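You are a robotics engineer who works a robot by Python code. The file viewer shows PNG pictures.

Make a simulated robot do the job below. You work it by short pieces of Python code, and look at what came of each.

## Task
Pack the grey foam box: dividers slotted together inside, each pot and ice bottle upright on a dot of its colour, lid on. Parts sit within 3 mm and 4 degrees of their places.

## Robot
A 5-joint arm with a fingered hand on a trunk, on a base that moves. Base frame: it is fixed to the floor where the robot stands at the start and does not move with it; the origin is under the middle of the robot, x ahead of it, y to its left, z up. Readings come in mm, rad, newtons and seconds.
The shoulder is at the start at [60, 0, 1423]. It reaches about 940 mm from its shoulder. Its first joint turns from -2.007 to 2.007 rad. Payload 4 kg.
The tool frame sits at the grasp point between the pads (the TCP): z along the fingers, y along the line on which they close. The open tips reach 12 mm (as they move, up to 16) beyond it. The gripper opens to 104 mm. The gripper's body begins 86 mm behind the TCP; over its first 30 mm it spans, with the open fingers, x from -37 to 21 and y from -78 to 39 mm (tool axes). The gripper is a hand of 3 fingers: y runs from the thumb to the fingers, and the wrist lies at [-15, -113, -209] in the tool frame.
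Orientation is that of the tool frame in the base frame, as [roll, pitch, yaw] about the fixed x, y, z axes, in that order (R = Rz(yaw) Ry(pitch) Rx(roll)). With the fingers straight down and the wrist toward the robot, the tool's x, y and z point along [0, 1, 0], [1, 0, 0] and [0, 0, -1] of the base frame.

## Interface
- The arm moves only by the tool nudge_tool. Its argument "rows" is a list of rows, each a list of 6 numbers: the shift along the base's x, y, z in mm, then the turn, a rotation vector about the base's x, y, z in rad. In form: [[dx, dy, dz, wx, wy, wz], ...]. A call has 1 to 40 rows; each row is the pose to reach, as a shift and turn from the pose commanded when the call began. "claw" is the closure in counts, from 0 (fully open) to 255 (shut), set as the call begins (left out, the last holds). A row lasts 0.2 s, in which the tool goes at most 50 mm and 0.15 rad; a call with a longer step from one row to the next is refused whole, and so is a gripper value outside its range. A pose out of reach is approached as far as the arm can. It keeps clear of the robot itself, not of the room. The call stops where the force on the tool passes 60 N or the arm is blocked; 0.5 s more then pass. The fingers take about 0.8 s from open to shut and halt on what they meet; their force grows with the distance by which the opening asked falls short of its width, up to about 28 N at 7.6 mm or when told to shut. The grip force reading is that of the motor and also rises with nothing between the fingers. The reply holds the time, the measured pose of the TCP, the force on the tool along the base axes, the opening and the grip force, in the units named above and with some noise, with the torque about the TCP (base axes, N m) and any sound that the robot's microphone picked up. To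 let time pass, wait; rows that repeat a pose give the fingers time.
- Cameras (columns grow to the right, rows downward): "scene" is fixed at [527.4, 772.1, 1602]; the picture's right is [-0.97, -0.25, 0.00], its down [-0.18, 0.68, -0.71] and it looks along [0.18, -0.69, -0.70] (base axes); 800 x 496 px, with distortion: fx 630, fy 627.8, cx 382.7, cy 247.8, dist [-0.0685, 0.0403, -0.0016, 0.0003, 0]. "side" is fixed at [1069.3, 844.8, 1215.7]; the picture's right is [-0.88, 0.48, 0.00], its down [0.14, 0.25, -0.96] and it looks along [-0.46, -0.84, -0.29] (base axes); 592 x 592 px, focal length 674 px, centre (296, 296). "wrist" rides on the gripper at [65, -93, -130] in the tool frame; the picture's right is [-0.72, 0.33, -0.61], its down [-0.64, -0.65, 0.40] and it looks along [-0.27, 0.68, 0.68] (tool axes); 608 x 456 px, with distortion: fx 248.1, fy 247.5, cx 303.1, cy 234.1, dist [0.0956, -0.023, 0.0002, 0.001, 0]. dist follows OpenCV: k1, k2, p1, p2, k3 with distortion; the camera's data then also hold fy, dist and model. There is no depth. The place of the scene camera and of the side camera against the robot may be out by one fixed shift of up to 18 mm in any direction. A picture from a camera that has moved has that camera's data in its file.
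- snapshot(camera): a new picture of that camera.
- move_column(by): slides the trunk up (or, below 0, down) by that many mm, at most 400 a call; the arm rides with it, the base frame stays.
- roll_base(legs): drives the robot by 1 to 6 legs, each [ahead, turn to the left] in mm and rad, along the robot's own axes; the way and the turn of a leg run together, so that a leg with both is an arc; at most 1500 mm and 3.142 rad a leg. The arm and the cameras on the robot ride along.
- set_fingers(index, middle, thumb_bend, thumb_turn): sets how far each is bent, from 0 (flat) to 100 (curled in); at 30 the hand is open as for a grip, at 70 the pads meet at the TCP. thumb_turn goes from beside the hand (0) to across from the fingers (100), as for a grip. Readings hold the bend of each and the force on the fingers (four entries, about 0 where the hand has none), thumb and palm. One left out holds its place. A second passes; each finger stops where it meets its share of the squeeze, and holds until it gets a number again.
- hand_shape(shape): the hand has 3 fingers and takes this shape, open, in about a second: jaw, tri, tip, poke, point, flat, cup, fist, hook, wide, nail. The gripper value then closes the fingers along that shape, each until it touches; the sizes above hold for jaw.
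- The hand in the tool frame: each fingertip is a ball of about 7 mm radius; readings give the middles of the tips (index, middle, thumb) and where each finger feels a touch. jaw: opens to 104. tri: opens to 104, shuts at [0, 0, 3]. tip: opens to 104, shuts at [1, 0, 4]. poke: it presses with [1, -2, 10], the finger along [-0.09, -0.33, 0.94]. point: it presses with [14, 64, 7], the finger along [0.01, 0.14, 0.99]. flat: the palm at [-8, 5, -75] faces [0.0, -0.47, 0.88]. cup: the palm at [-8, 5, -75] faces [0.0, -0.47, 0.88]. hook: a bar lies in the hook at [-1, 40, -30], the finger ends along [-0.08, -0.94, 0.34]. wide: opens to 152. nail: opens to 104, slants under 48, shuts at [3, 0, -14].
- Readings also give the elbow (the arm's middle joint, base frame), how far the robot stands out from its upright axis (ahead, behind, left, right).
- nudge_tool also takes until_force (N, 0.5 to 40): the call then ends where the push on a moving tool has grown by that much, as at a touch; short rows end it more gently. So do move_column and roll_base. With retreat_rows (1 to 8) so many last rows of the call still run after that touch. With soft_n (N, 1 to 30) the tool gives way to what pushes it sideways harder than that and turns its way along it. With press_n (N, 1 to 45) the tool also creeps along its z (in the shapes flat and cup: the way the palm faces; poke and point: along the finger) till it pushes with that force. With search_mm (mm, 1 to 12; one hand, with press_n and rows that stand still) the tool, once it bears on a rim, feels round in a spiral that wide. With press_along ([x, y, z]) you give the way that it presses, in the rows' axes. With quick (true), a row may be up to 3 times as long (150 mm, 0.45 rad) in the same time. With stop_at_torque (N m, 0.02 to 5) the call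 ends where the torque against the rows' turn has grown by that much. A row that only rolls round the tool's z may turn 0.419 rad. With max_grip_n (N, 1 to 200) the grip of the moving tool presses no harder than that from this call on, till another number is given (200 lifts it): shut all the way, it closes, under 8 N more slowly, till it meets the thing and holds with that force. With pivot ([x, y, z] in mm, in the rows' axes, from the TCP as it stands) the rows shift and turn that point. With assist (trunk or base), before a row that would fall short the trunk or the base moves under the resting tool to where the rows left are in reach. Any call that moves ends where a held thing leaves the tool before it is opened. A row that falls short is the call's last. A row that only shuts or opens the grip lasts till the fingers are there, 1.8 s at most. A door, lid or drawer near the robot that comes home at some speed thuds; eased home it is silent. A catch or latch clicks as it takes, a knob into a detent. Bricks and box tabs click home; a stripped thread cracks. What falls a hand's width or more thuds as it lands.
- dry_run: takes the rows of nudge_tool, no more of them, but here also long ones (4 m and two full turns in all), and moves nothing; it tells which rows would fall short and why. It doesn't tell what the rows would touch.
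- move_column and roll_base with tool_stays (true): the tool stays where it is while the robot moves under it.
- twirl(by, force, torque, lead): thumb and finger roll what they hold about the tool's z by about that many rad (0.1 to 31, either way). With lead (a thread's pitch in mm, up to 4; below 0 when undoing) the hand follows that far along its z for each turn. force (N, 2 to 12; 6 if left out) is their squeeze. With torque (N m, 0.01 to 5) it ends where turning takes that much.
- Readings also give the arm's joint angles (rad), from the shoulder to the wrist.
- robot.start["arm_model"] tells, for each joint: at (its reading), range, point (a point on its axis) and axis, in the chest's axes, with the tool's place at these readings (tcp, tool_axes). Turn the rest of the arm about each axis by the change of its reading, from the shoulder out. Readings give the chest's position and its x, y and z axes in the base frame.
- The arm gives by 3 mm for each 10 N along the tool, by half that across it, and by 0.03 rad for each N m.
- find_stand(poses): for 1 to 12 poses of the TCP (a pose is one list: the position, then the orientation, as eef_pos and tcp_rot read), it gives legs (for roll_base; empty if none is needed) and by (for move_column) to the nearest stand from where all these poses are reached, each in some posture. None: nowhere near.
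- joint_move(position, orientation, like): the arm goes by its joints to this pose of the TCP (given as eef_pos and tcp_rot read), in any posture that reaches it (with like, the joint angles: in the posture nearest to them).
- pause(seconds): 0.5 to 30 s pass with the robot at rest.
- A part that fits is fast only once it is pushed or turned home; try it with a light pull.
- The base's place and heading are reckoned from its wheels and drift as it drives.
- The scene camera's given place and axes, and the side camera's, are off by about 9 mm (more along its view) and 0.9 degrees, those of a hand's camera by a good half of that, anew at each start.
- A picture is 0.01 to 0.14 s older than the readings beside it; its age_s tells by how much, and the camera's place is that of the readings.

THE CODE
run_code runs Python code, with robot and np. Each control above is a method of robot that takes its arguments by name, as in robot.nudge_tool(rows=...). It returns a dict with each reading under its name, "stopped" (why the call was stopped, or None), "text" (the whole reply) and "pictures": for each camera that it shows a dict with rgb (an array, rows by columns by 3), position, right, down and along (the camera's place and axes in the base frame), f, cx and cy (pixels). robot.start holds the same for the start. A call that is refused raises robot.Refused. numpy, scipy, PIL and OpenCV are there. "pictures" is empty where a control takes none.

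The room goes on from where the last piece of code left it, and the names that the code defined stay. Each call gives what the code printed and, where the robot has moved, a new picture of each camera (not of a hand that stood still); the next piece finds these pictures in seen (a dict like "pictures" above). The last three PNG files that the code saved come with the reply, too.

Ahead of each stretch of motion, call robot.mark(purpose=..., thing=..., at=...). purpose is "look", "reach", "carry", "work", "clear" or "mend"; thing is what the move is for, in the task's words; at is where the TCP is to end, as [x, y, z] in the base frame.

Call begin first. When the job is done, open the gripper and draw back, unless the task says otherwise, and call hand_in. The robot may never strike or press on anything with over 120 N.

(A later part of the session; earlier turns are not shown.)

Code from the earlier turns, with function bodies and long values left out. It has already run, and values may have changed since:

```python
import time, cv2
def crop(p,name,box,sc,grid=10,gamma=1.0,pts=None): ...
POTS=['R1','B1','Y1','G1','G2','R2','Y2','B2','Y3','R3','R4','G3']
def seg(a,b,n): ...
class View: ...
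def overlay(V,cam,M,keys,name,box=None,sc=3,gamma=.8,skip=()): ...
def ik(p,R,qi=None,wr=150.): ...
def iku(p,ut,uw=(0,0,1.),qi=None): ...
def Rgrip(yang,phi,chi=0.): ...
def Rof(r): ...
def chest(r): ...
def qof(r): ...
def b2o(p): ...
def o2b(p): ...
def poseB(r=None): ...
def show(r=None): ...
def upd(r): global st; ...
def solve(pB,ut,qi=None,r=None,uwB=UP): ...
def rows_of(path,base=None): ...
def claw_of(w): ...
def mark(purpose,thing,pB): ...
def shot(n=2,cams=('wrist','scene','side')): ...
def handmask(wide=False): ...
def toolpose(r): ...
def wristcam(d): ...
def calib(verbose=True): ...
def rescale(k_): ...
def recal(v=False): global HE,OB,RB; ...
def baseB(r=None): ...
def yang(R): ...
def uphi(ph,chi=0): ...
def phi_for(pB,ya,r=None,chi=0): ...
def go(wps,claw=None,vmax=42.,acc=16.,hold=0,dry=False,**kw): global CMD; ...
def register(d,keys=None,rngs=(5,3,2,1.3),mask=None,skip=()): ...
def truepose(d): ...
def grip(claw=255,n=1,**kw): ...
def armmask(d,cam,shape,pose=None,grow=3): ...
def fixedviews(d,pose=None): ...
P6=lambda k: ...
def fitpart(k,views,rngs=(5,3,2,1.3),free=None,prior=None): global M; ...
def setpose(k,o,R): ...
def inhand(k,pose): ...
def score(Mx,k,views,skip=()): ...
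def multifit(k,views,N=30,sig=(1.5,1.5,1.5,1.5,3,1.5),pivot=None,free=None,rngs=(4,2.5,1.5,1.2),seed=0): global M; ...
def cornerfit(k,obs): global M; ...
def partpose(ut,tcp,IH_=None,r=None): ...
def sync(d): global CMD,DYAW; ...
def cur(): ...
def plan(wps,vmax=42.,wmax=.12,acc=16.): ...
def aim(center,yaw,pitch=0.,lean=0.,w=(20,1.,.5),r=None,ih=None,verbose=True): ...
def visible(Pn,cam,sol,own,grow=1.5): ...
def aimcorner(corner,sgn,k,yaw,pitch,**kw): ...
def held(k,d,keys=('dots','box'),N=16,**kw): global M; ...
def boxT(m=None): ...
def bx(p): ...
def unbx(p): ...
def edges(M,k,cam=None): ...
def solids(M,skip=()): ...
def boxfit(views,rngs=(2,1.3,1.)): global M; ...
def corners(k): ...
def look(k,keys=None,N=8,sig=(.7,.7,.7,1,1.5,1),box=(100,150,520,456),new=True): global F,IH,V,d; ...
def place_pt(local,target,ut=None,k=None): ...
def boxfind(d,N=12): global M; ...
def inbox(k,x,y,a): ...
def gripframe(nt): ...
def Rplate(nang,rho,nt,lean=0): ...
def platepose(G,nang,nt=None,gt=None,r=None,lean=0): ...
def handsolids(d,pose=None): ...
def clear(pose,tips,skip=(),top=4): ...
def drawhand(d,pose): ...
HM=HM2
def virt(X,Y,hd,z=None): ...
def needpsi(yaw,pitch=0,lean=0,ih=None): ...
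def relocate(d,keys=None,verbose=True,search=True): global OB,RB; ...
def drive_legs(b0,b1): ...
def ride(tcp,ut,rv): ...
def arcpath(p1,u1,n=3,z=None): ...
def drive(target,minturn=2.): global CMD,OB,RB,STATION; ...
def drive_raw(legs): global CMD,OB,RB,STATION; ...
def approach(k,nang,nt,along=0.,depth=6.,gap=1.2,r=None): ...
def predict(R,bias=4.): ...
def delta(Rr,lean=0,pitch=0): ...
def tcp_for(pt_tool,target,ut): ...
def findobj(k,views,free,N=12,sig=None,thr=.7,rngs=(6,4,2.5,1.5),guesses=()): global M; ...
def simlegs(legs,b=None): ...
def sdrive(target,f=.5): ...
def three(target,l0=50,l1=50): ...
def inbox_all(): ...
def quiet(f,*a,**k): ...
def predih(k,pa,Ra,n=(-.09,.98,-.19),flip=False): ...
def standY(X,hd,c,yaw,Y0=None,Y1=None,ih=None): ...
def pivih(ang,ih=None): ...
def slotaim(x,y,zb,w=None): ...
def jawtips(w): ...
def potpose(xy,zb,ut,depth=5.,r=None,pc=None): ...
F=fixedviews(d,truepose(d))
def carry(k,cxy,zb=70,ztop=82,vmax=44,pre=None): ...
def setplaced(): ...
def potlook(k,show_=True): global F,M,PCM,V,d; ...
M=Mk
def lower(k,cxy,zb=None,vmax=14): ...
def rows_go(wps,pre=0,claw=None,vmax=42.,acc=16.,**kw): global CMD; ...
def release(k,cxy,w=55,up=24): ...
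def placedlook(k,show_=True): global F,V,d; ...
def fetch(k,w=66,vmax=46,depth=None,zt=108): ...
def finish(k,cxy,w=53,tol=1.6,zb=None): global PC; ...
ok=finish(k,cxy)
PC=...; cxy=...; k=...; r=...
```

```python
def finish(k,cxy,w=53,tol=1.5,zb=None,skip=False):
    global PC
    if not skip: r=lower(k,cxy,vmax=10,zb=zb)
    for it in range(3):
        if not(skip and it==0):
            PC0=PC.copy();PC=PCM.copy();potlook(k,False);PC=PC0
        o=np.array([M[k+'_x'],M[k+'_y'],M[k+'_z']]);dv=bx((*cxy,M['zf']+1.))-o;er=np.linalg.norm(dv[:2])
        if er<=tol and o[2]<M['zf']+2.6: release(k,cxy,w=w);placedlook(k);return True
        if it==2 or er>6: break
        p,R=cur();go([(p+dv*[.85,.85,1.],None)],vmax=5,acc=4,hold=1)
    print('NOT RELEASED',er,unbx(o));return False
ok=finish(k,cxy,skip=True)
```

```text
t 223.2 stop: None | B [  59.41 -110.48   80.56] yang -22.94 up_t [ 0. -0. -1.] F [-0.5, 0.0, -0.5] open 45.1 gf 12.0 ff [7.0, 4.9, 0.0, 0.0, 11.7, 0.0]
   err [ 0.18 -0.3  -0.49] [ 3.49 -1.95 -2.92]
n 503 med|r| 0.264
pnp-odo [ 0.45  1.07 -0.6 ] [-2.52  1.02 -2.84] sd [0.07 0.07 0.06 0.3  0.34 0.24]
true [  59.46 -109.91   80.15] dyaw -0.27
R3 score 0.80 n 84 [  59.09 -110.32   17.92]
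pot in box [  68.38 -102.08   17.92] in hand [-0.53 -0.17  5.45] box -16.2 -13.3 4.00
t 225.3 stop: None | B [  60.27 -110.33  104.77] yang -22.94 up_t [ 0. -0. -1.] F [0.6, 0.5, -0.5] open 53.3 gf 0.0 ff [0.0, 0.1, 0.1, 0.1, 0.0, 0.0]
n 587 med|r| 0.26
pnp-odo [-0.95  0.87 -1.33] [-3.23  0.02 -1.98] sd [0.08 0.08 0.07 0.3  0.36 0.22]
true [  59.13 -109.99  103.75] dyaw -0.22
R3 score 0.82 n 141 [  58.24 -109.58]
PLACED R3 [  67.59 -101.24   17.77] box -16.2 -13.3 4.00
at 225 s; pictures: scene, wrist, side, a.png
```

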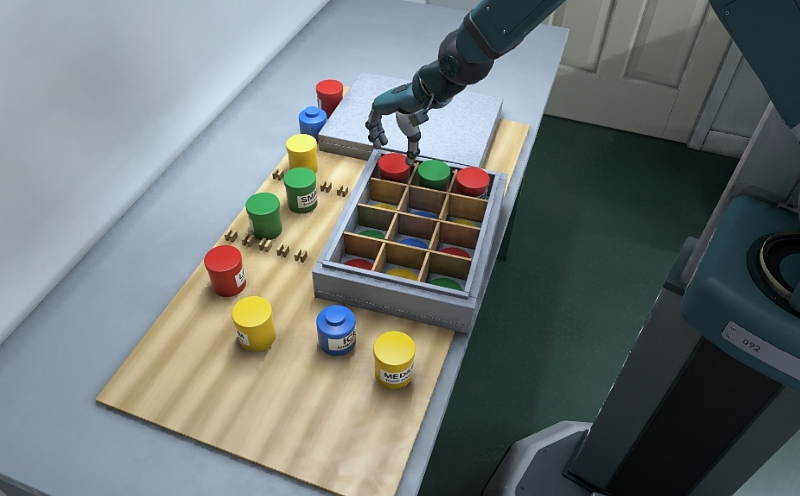

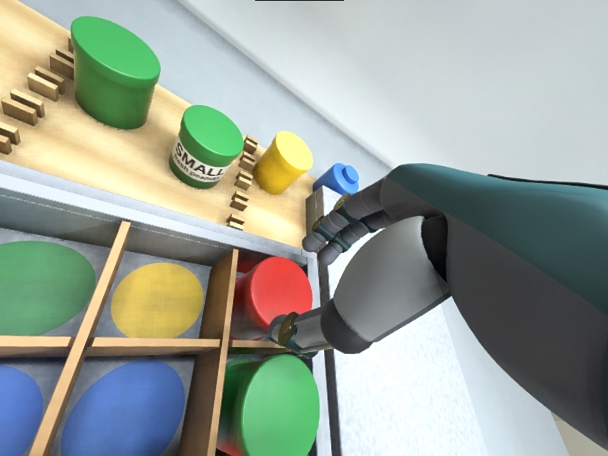

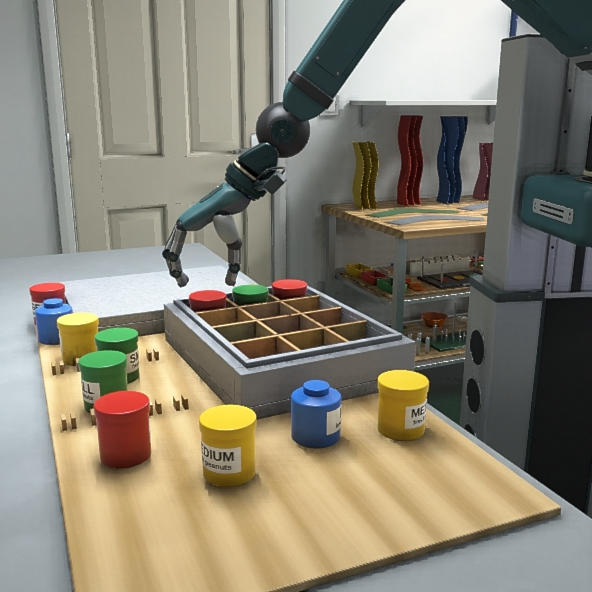

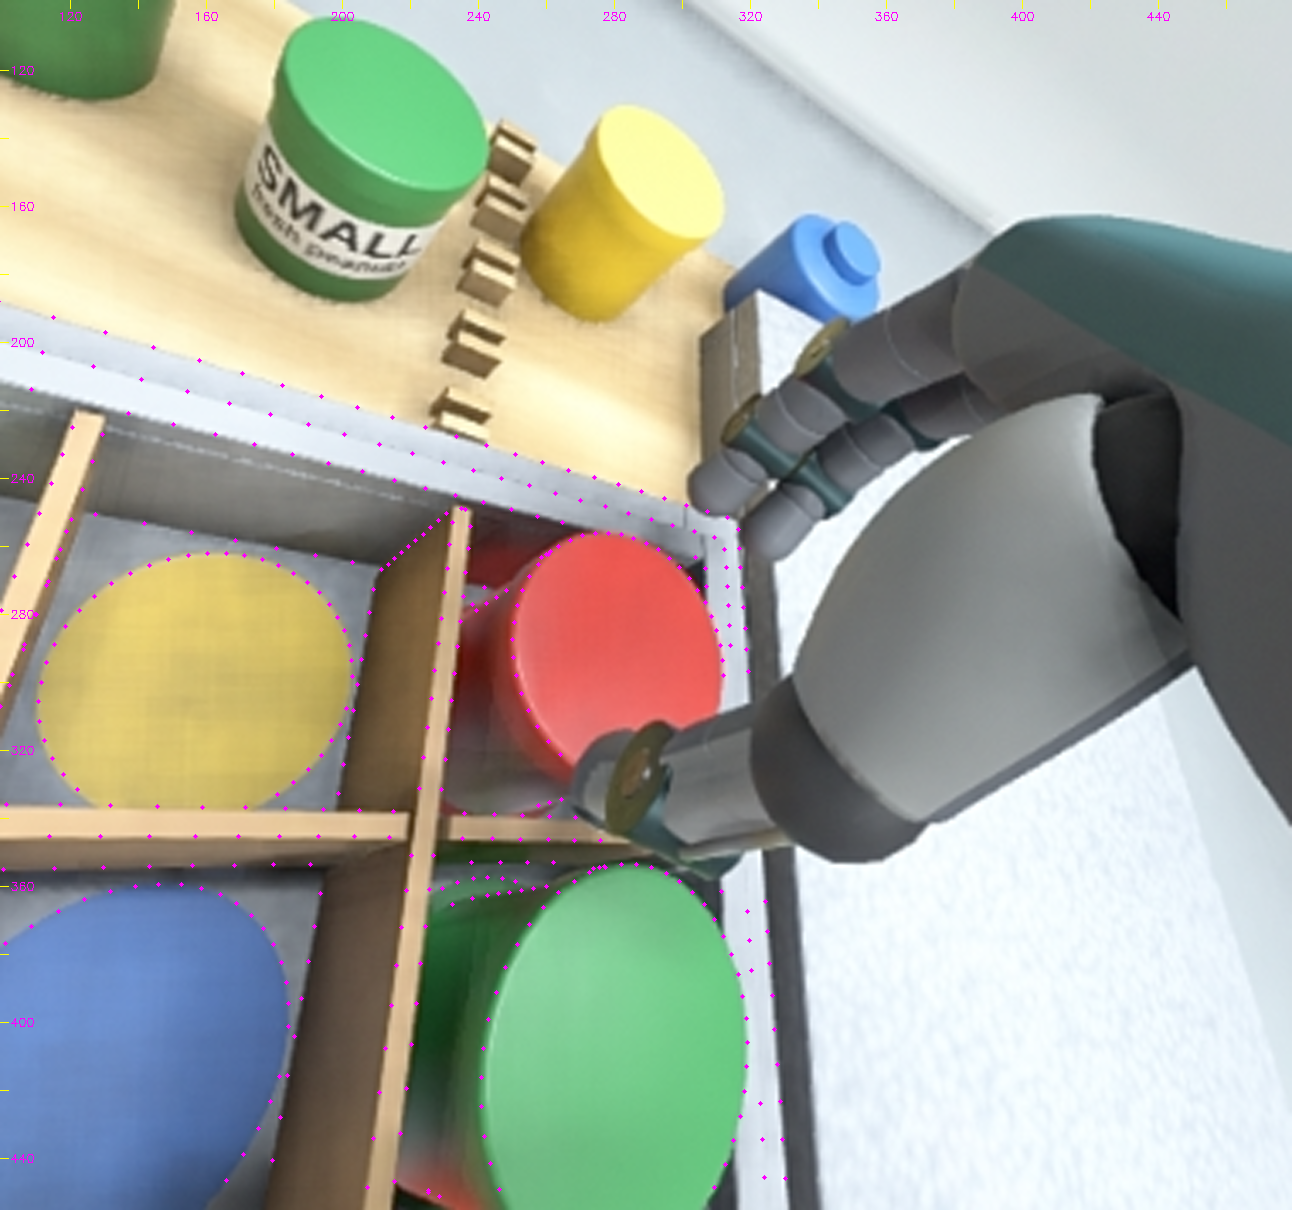

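```python
PC=np.array([-1.4,-.7,3.4]);DEPTH=4.5
k='Y3';cxy=(-68,-34)
r=fetch(k);assert 42<r['opening']<50 and r['gripper_force']>8
r=carry(k,cxy,zb=44,ztop=82);potlook(k)
```

```text
t 228.3 stop: None | B [-65.71 236.66  61.  ] yang 14.24 up_t [ 0. -0. -1.] F [-0.2, -0.3, 0.7] open 64.7 gf 0.1 ff [0.0, 0.0, 0.0, 0.1, 0.0, 0.1]
   err [-0.1   1.76  1.12] [ 1.46  0.99 -1.36]
t 229.8 stop: None | B [-65.81 236.64  61.3 ] yang 14.24 up_t [ 0. -0. -1.] F [0.4, -0.1, -0.4] open 46.6 gf 11.6 ff [7.5, 4.0, 0.0, 0.0, 11.4, 0.0]
[[6.2, 30.2, 4.7], [-10.5, 29.9, 4.0], [0.5, -31.6, 3.7]] [[4.9, 24.9, 3.8], [-10.1, 25.1, 4.4], [-1.7, -26.8, 3.7]]
t 232.8 stop: None | B [-81.43 -49.81 106.41] yang -22.89 up_t [ 0.    0.01 -1.  ] F [0.5, 0.3, -1.2] open 46.2 gf 12.1 ff [7.0, 4.0, 0.0, 0.1, 10.9, 0.0]
   err [-0.92  1.13  2.53] [-2.25 -6.2  -3.57]
n 903 med|r| 0.258
pnp-odo [ 1.6  -0.19 -1.23] [ 0.27  0.91 -0.73] sd [0.06 0.08 0.09 0.28 0.32 0.15]
true [-80.01 -50.01 105.09] dyaw -0.37
Y3 score 0.74 n 113 [-81.23 -52.1   44.64]
pot in box [-67.55 -34.16  44.64] in hand [-2.4  -0.33  3.97] box -16.2 -13.3 4.00
at 233 s; pictures: scene, wrist, side, a.png
```

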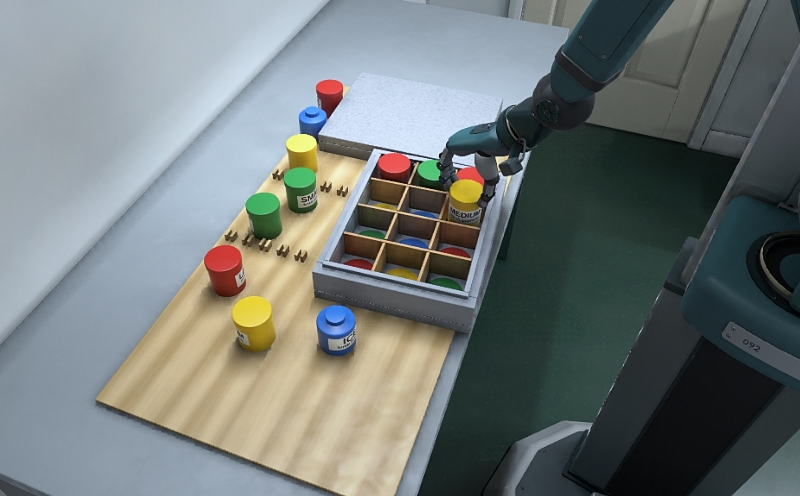

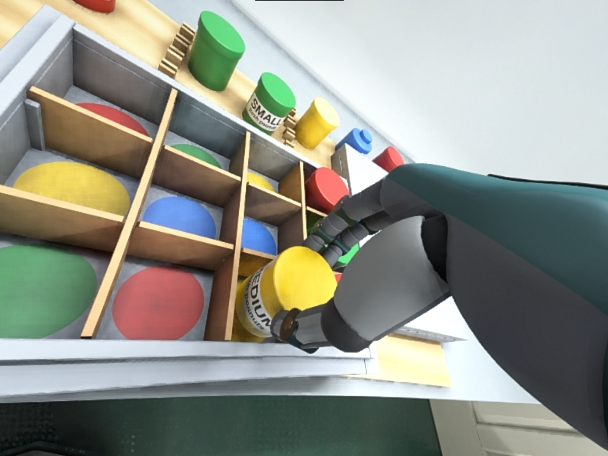

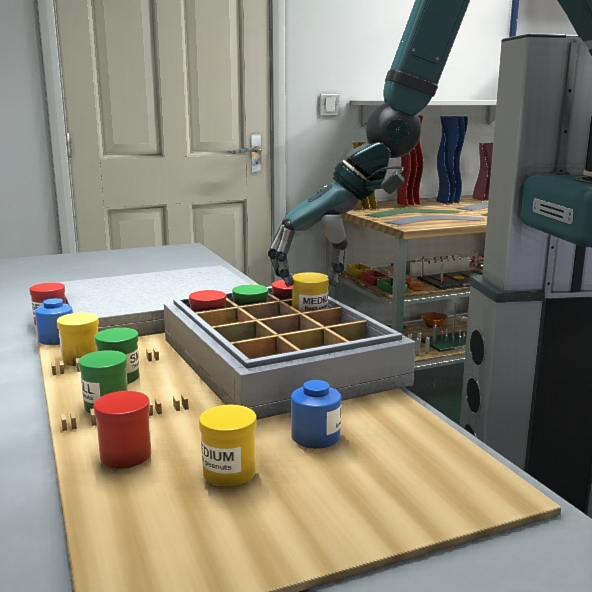

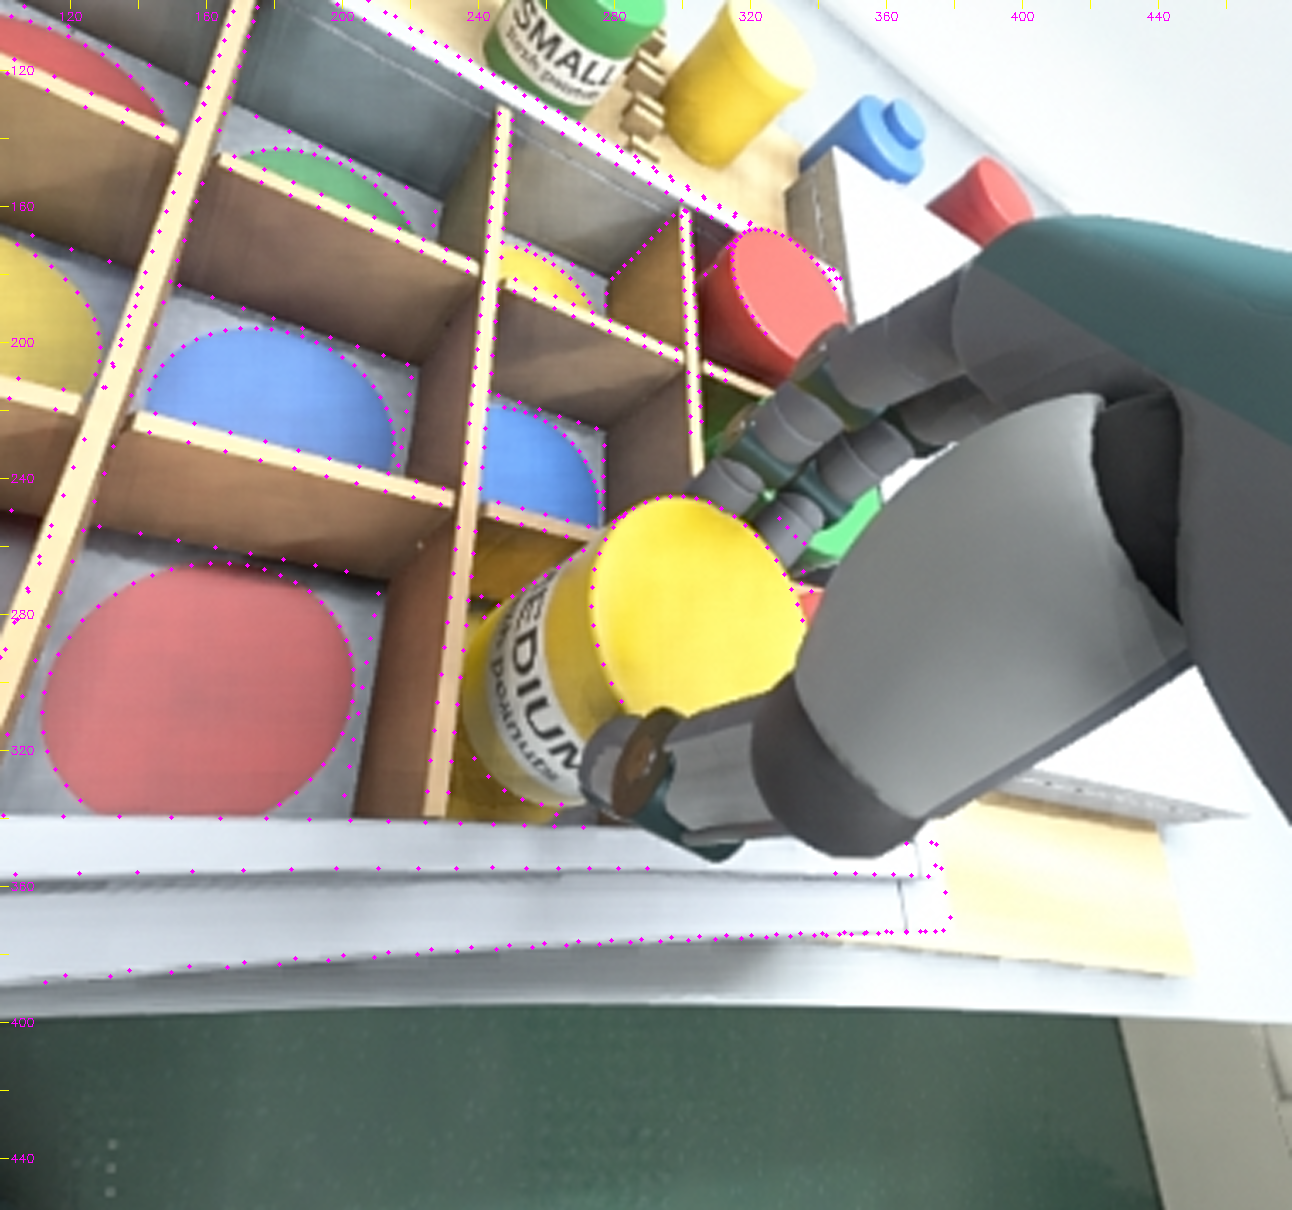

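```python
ok=finish(k,cxy)
if ok:
    PC=np.array([-2.2,0.,3.6]);DEPTH=4.3
    k='B2';cxy=(0,-34)
    r=fetch(k,w=42)
    d=shot();crop(d['wrist'],'b.png',(180,160,420,400),5);crop(d['side'],'c.png',(240,320,400,470),7)
```

```text
t 234.3 stop: None | B [-81.27 -51.72  79.91] yang -22.89 up_t [ 0.    0.01 -1.  ] F [0.1, -0.1, -0.5] open 46.0 gf 11.9 ff [7.5, 4.4, 0.0, 0.0, 11.6, 0.0]
   err [-0.8  -1.83  0.69] [ 0.51  0.94 -5.65]
n 782 med|r| 0.288
pnp-odo [ 0.8   1.29 -1.  ] [-1.07 -0.96 -1.05] sd [0.05 0.08 0.08 0.28 0.31 0.16]
true [-80.45 -50.63  79.07] dyaw -0.33
Y3 score 0.83 n 85 [-81.58 -53.15  18.71]
pot in box [-67.95 -35.2   18.71] in hand [-2.76 -0.08  3.88] box -16.2 -13.3 3.98
t 236.2 stop: None | B [-80.8  -50.51 102.91] yang -22.89 up_t [ 0.    0.01 -1.  ] F [0.4, 0.0, 0.3] open 52.5 gf 0.0 ff [0.0, 0.0, 0.1, 0.0, 0.0, 0.0]
n 909 med|r| 0.241
pnp-odo [0.05 0.01 0.3 ] [-0.87  0.73 -1.2 ] sd [0.06 0.08 0.08 0.27 0.3  0.15]
true [-80.96 -50.68 103.25] dyaw -0.35
Y3 score 0.84 n 147 [-81.25 -53.25]
PLACED Y3 [-67.63 -35.33  17.77] box -16.2 -13.3 3.99
t 238.8 stop: None | B [ 28.84 215.17  62.1 ] yang 9.32 up_t [ 0.   -0.01 -1.  ] F [0.5, 0.0, -0.5] open 42.2 gf 0.3 ff [0.1, 0.0, 0.1, 0.0, 0.0, 0.1]
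   err [1.61 2.42 1.82] [ 1.63  6.94 -4.48]
t 240.1 stop: None | B [ 29.2  213.71  63.1 ] yang 9.26 up_t [ 0.01 -0.   -1.  ] F [2.0, 0.1, 4.1] open 19.4 gf 0.0 ff [0.5, 5.7, 0.0, 0.0, 2.4, 0.1]
[[6.1, 10.9, 3.2], [-11.6, 14.8, 5.2], [0.1, -27.4, 2.5]] [[4.7, 5.3, 5.4], [-7.7, 12.5, 13.1], [0.8, -20.2, 3.3]]
at 240 s; pictures: scene, wrist, side, a.png, b.png, c.png
```

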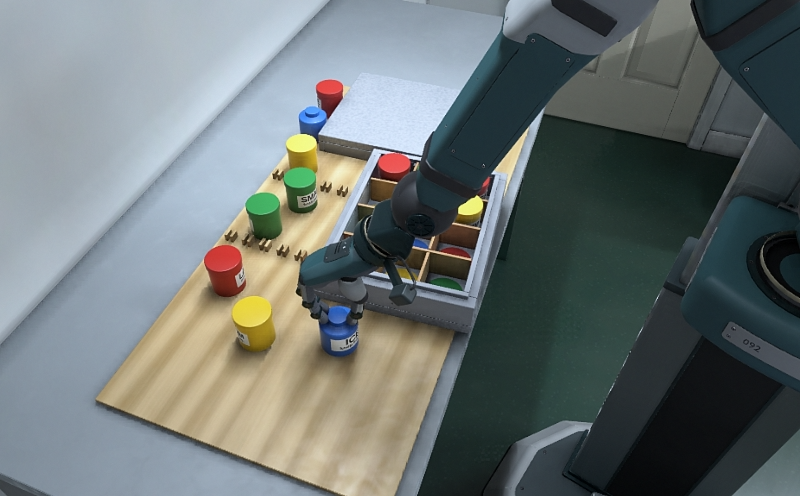

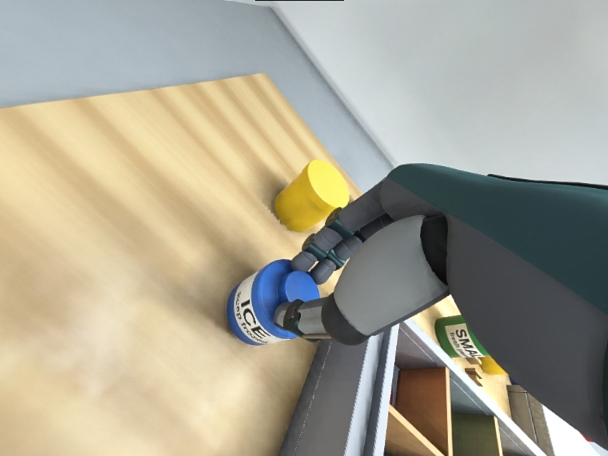

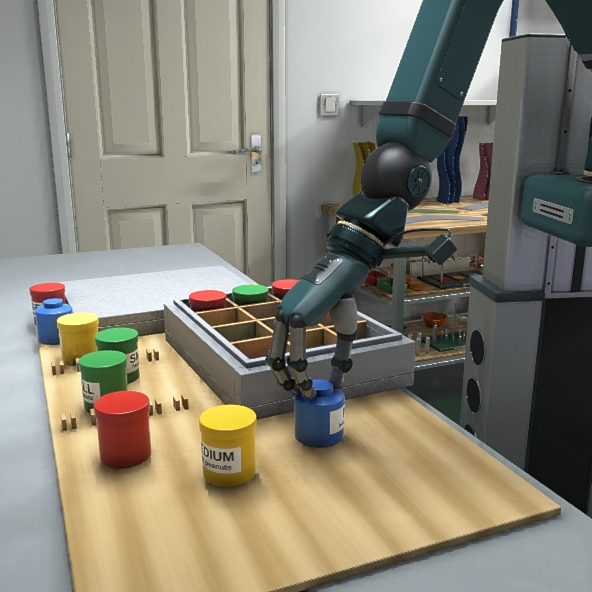

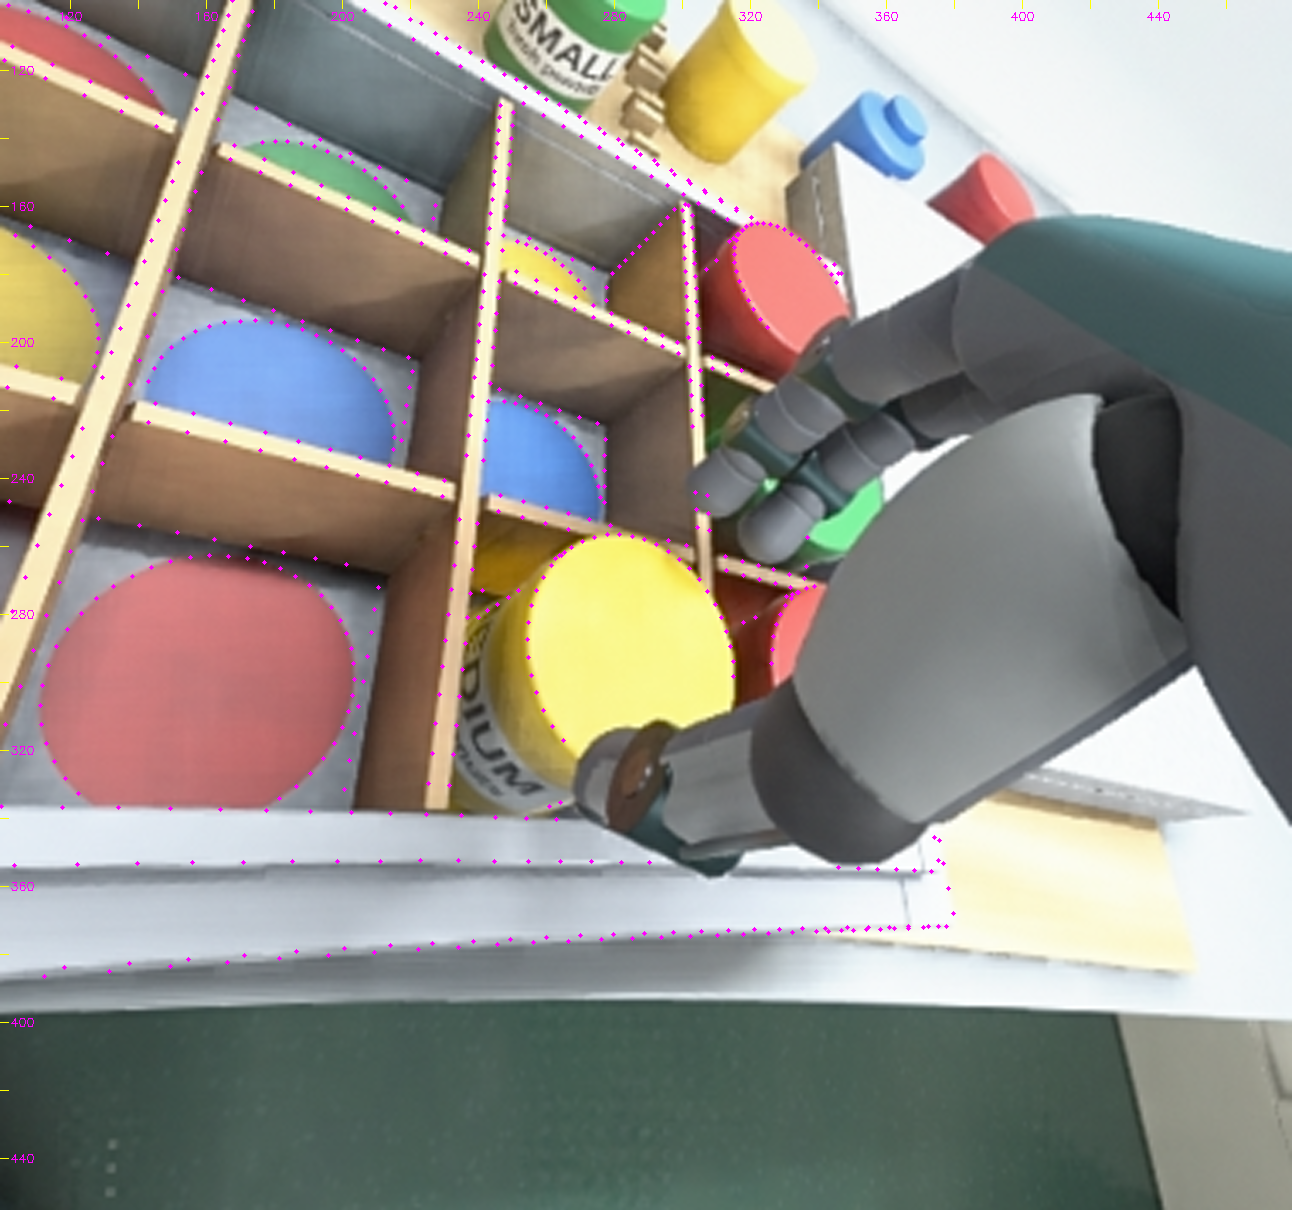

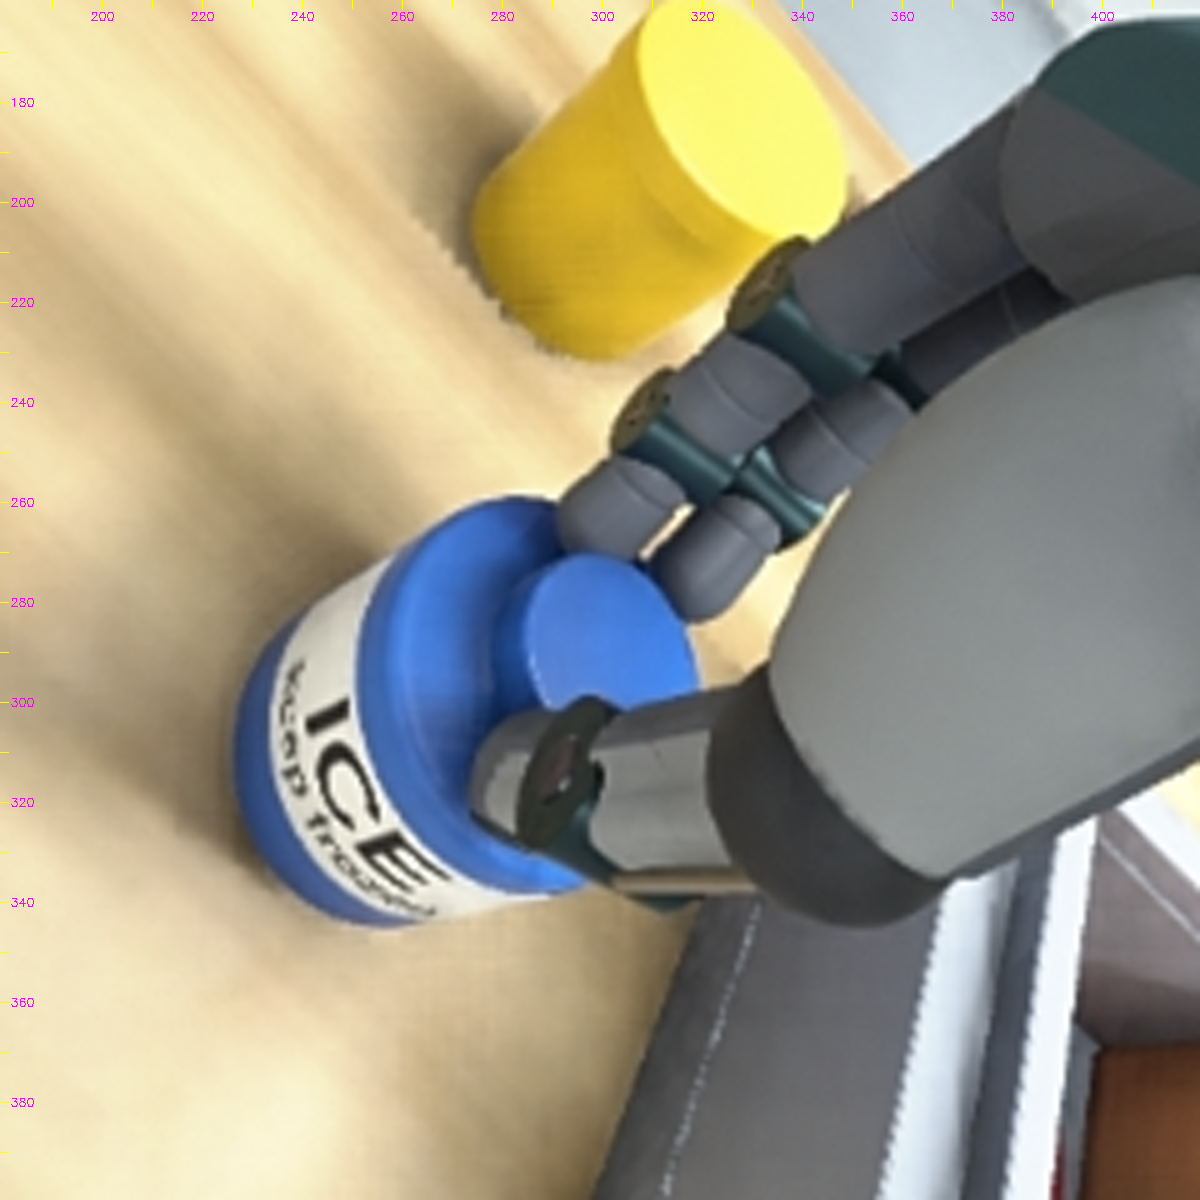

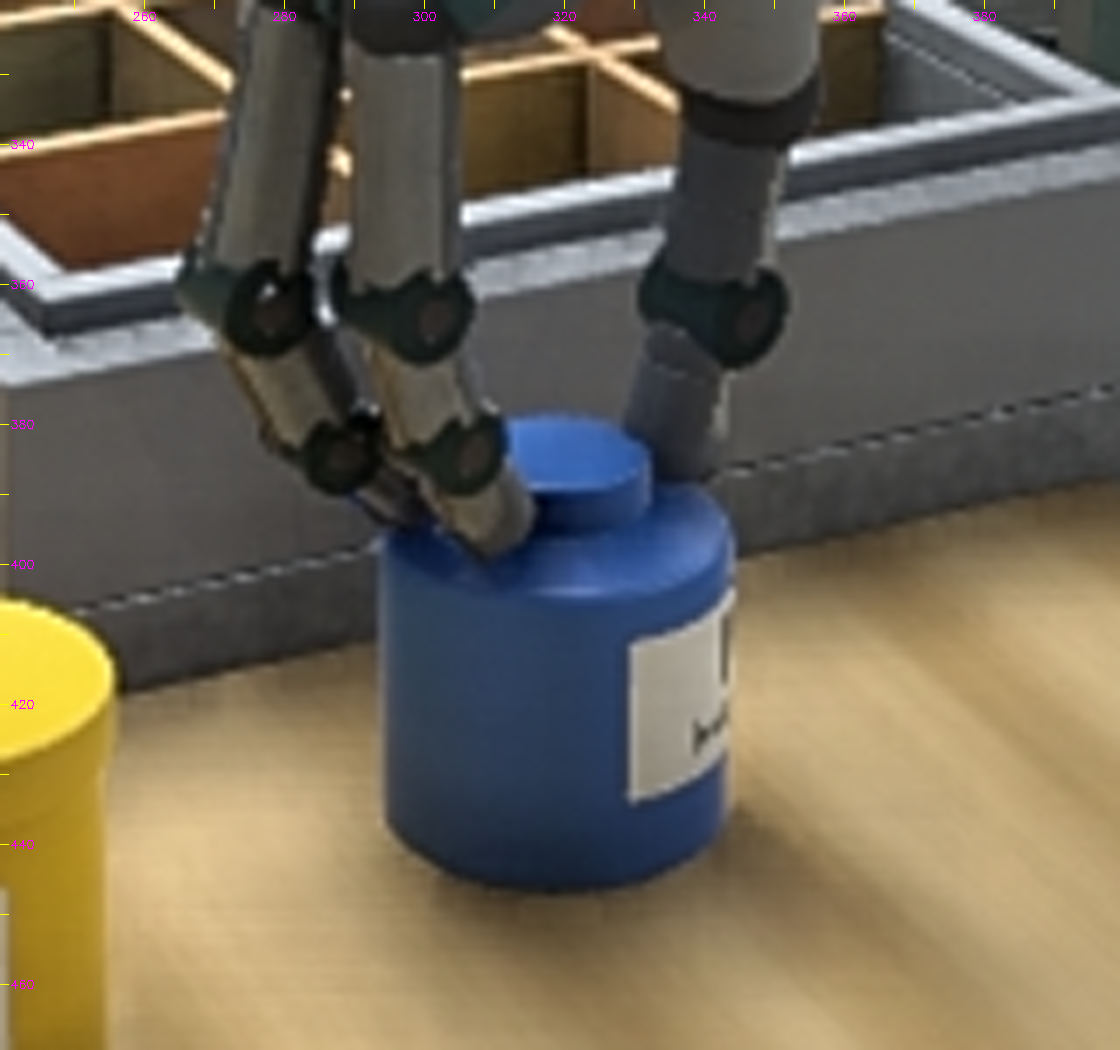

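```python
V=register(d,['box','board']+[x for x in POTS if x!=k],mask=HM);sync(d)
p,R=cur()
mark('reach','ice bottle',p)
r=rows_go([(p+R@[0,-1.5,0]+[0,0,.3],None)],claw=255,max_grip_n=14,vmax=2,acc=2)
print(r['fingertips'],r['touch'])
d=shot();V=register(d,['box','board']+[x for x in POTS if x!=k],mask=HM);sync(d)
crop(d['wrist'],'b.png',(180,160,420,400),5);crop(d['side'],'c.png',(240,320,400,470),7)
```

```text
n 246 med|r| 0.324
pnp-odo [ 1.07 -0.67  0.83] [2.44 0.52 0.71] sd [0.18 0.17 0.1  0.43 0.59 0.45]
true [ 30.23 213.42  63.77] dyaw 0.29
t 241.0 stop: None | B [ 27.57 212.51  64.4 ] yang 9.26 up_t [ 0.01 -0.   -1.  ] F [-0.6, 0.9, 6.2] open 16.4 gf 13.8 ff [9.3, 7.6, 0.1, 0.0, 14.7, 0.1]
[[6.0, 7.8, 3.5], [-11.3, 8.7, 2.9], [0.8, -26.2, 2.5]] [[3.9, 4.0, 3.6], [-7.3, 5.2, 7.7], [-0.1, -19.9, 3.6]]
n 253 med|r| 0.284
pnp-odo [ 0.32 -0.55 -0.21] [2.74 0.25 0.81] sd [0.18 0.16 0.1  0.42 0.57 0.45]
true [ 27.9  212.39  64.04] dyaw 0.46
at 241 s; pictures: scene, wrist, side, b.png, c.png
```

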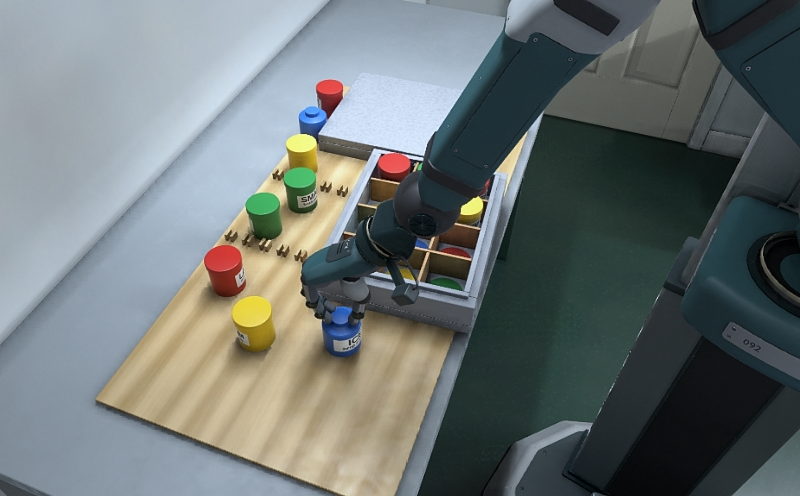

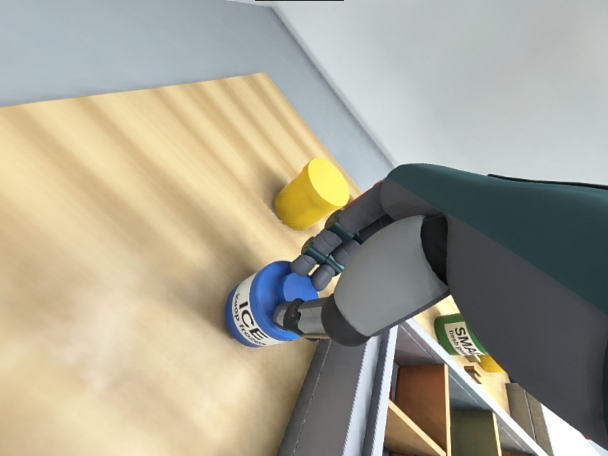

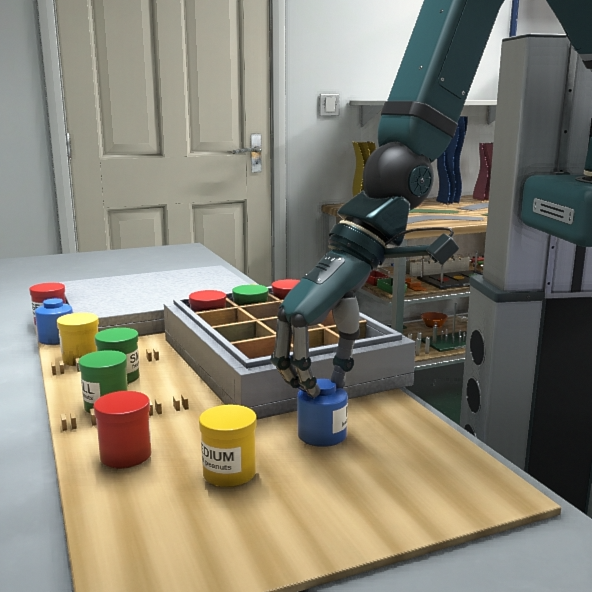

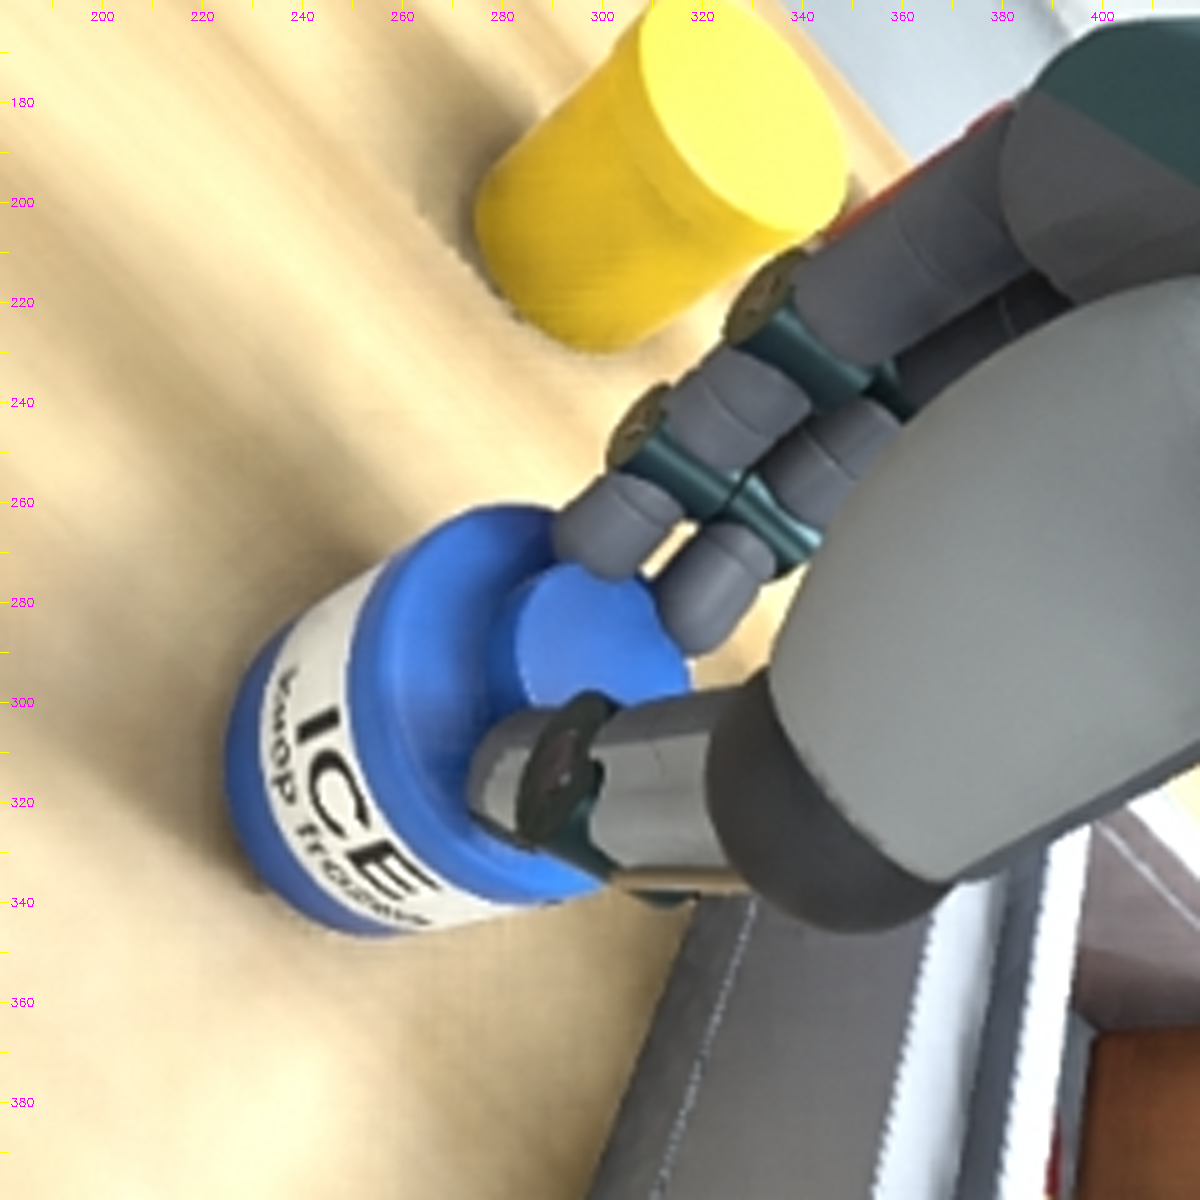

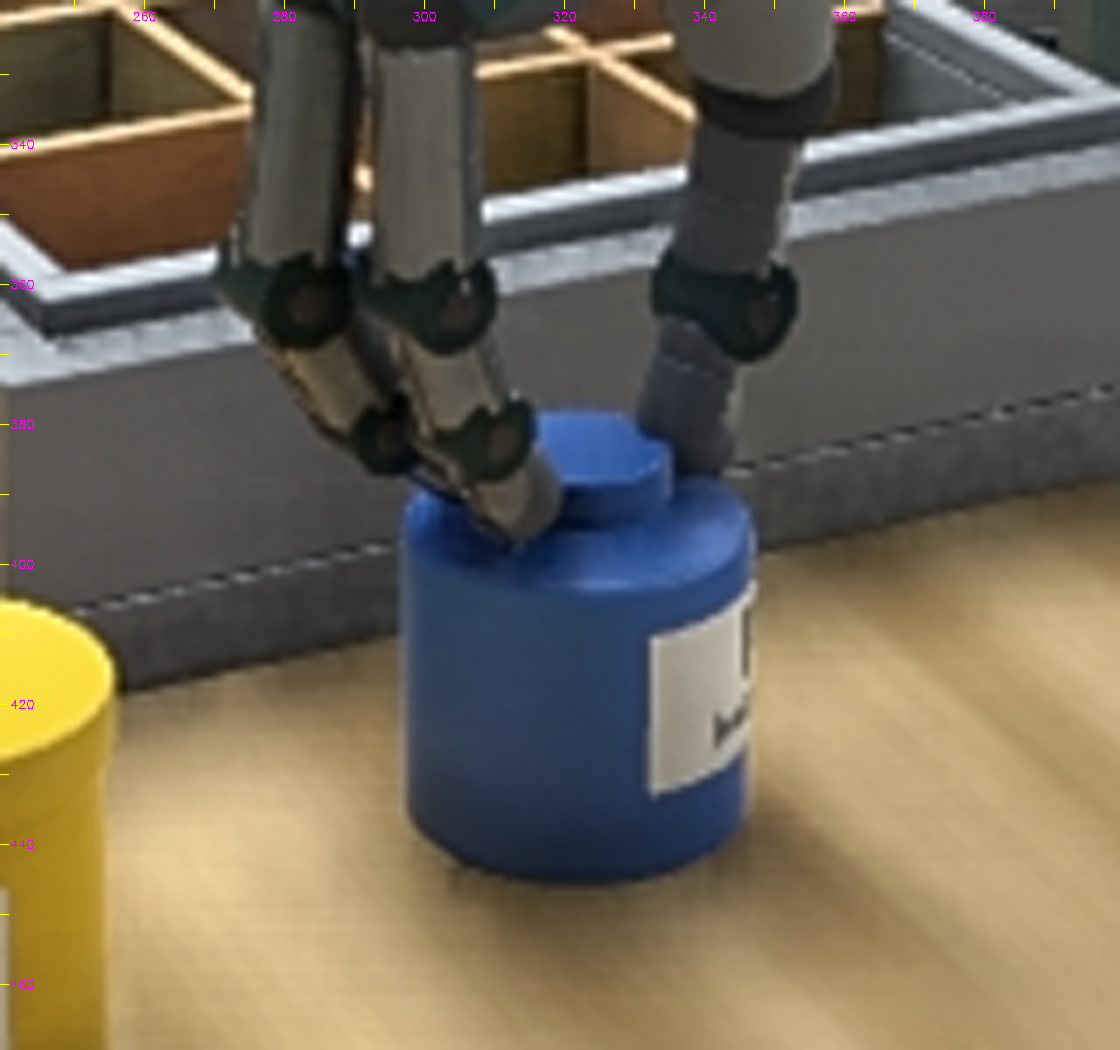

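```python
def potin(k,mask,keys=None):
    global d,V,F,PCM
    p,R=truepose(d);F=fixedviews(d,(p,R))
    findobj(k,[V]+F,[k+'_x',k+'_y',k+'_z'],sig=[1.5,1.5,1.],guesses=[(0,0,0)],rngs=(4,2.5,1.5,1.2),thr=.75)
    o=np.array([M[k+'_x'],M[k+'_y'],M[k+'_z']]);PCM=R.T@(o+[0,0,M['hp']-DEPTH]-p);print('in hand',PCM)
m=np.zeros((456,608),np.uint8)
cv2.fillPoly(m,[np.array([(608,175),(490,168),(410,158),(385,170),(325,205),(300,238),(286,262),(290,274),(305,280),(318,296),(296,295),(276,301),(269,318),(282,334),(312,346),(352,349),(450,300),(490,365),(580,440),(608,456)],np.int32)],1);HMB=m>0
p,R=truepose(d);M['B2_x'],M['B2_y']=(p+R@[-2,-9,0])[:2];V=View(d['wrist'],d['pnp'],HMB);potin(k,HMB)
mark('carry','ice bottle',bx((0,-34,82)))
p,R=cur();r=go([(p+[0,0,14],None)],vmax=6,acc=4);print(r['fingertips'],r['touch'])
d=shot();V=register(d,['box','board']+[x for x in POTS if x!=k],mask=HMB);sync(d);M['B2_z']+=13;potin(k,HMB)
overlay(V,V.cam,M,[k],'b.png',(180,160,420,400),5);crop(d['side'],'c.png',(240,310,400,460),7)
```

```text
B2 score 0.78 n 115 [ 20.46 210.13   0.68]
in hand [-1.08 -7.69  6.67]
t 242.3 stop: None | B [ 26.31 212.7   74.6 ] yang 9.26 up_t [ 0.01 -0.01 -1.  ] F [-0.5, 0.1, -1.3] open 12.8 gf 13.9 ff [7.8, 4.3, 0.0, 0.0, 11.9, 0.1]
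   err [-1.58  0.31 -3.44] [-3.68  5.68  7.3 ]
[[6.3, 8.7, 4.3], [-11.0, 8.9, 4.1], [-0.1, -24.8, 3.3]] [[3.2, 4.2, 5.4], [-9.6, 3.4, 4.9], [-0.9, -19.8, 3.8]]
n 255 med|r| 0.306
pnp-odo [ 0.64 -0.27  0.45] [ 2.   -0.64 -0.39] sd [0.19 0.16 0.11 0.43 0.6  0.41]
true [ 27.01 212.65  75.02] dyaw 0.30
B2 score 0.70 n 114 [ 18.81 209.5   10.5 ]
in hand [-1.84 -8.55  7.88]
at 242 s; pictures: scene, wrist, side, b.png, c.png
```

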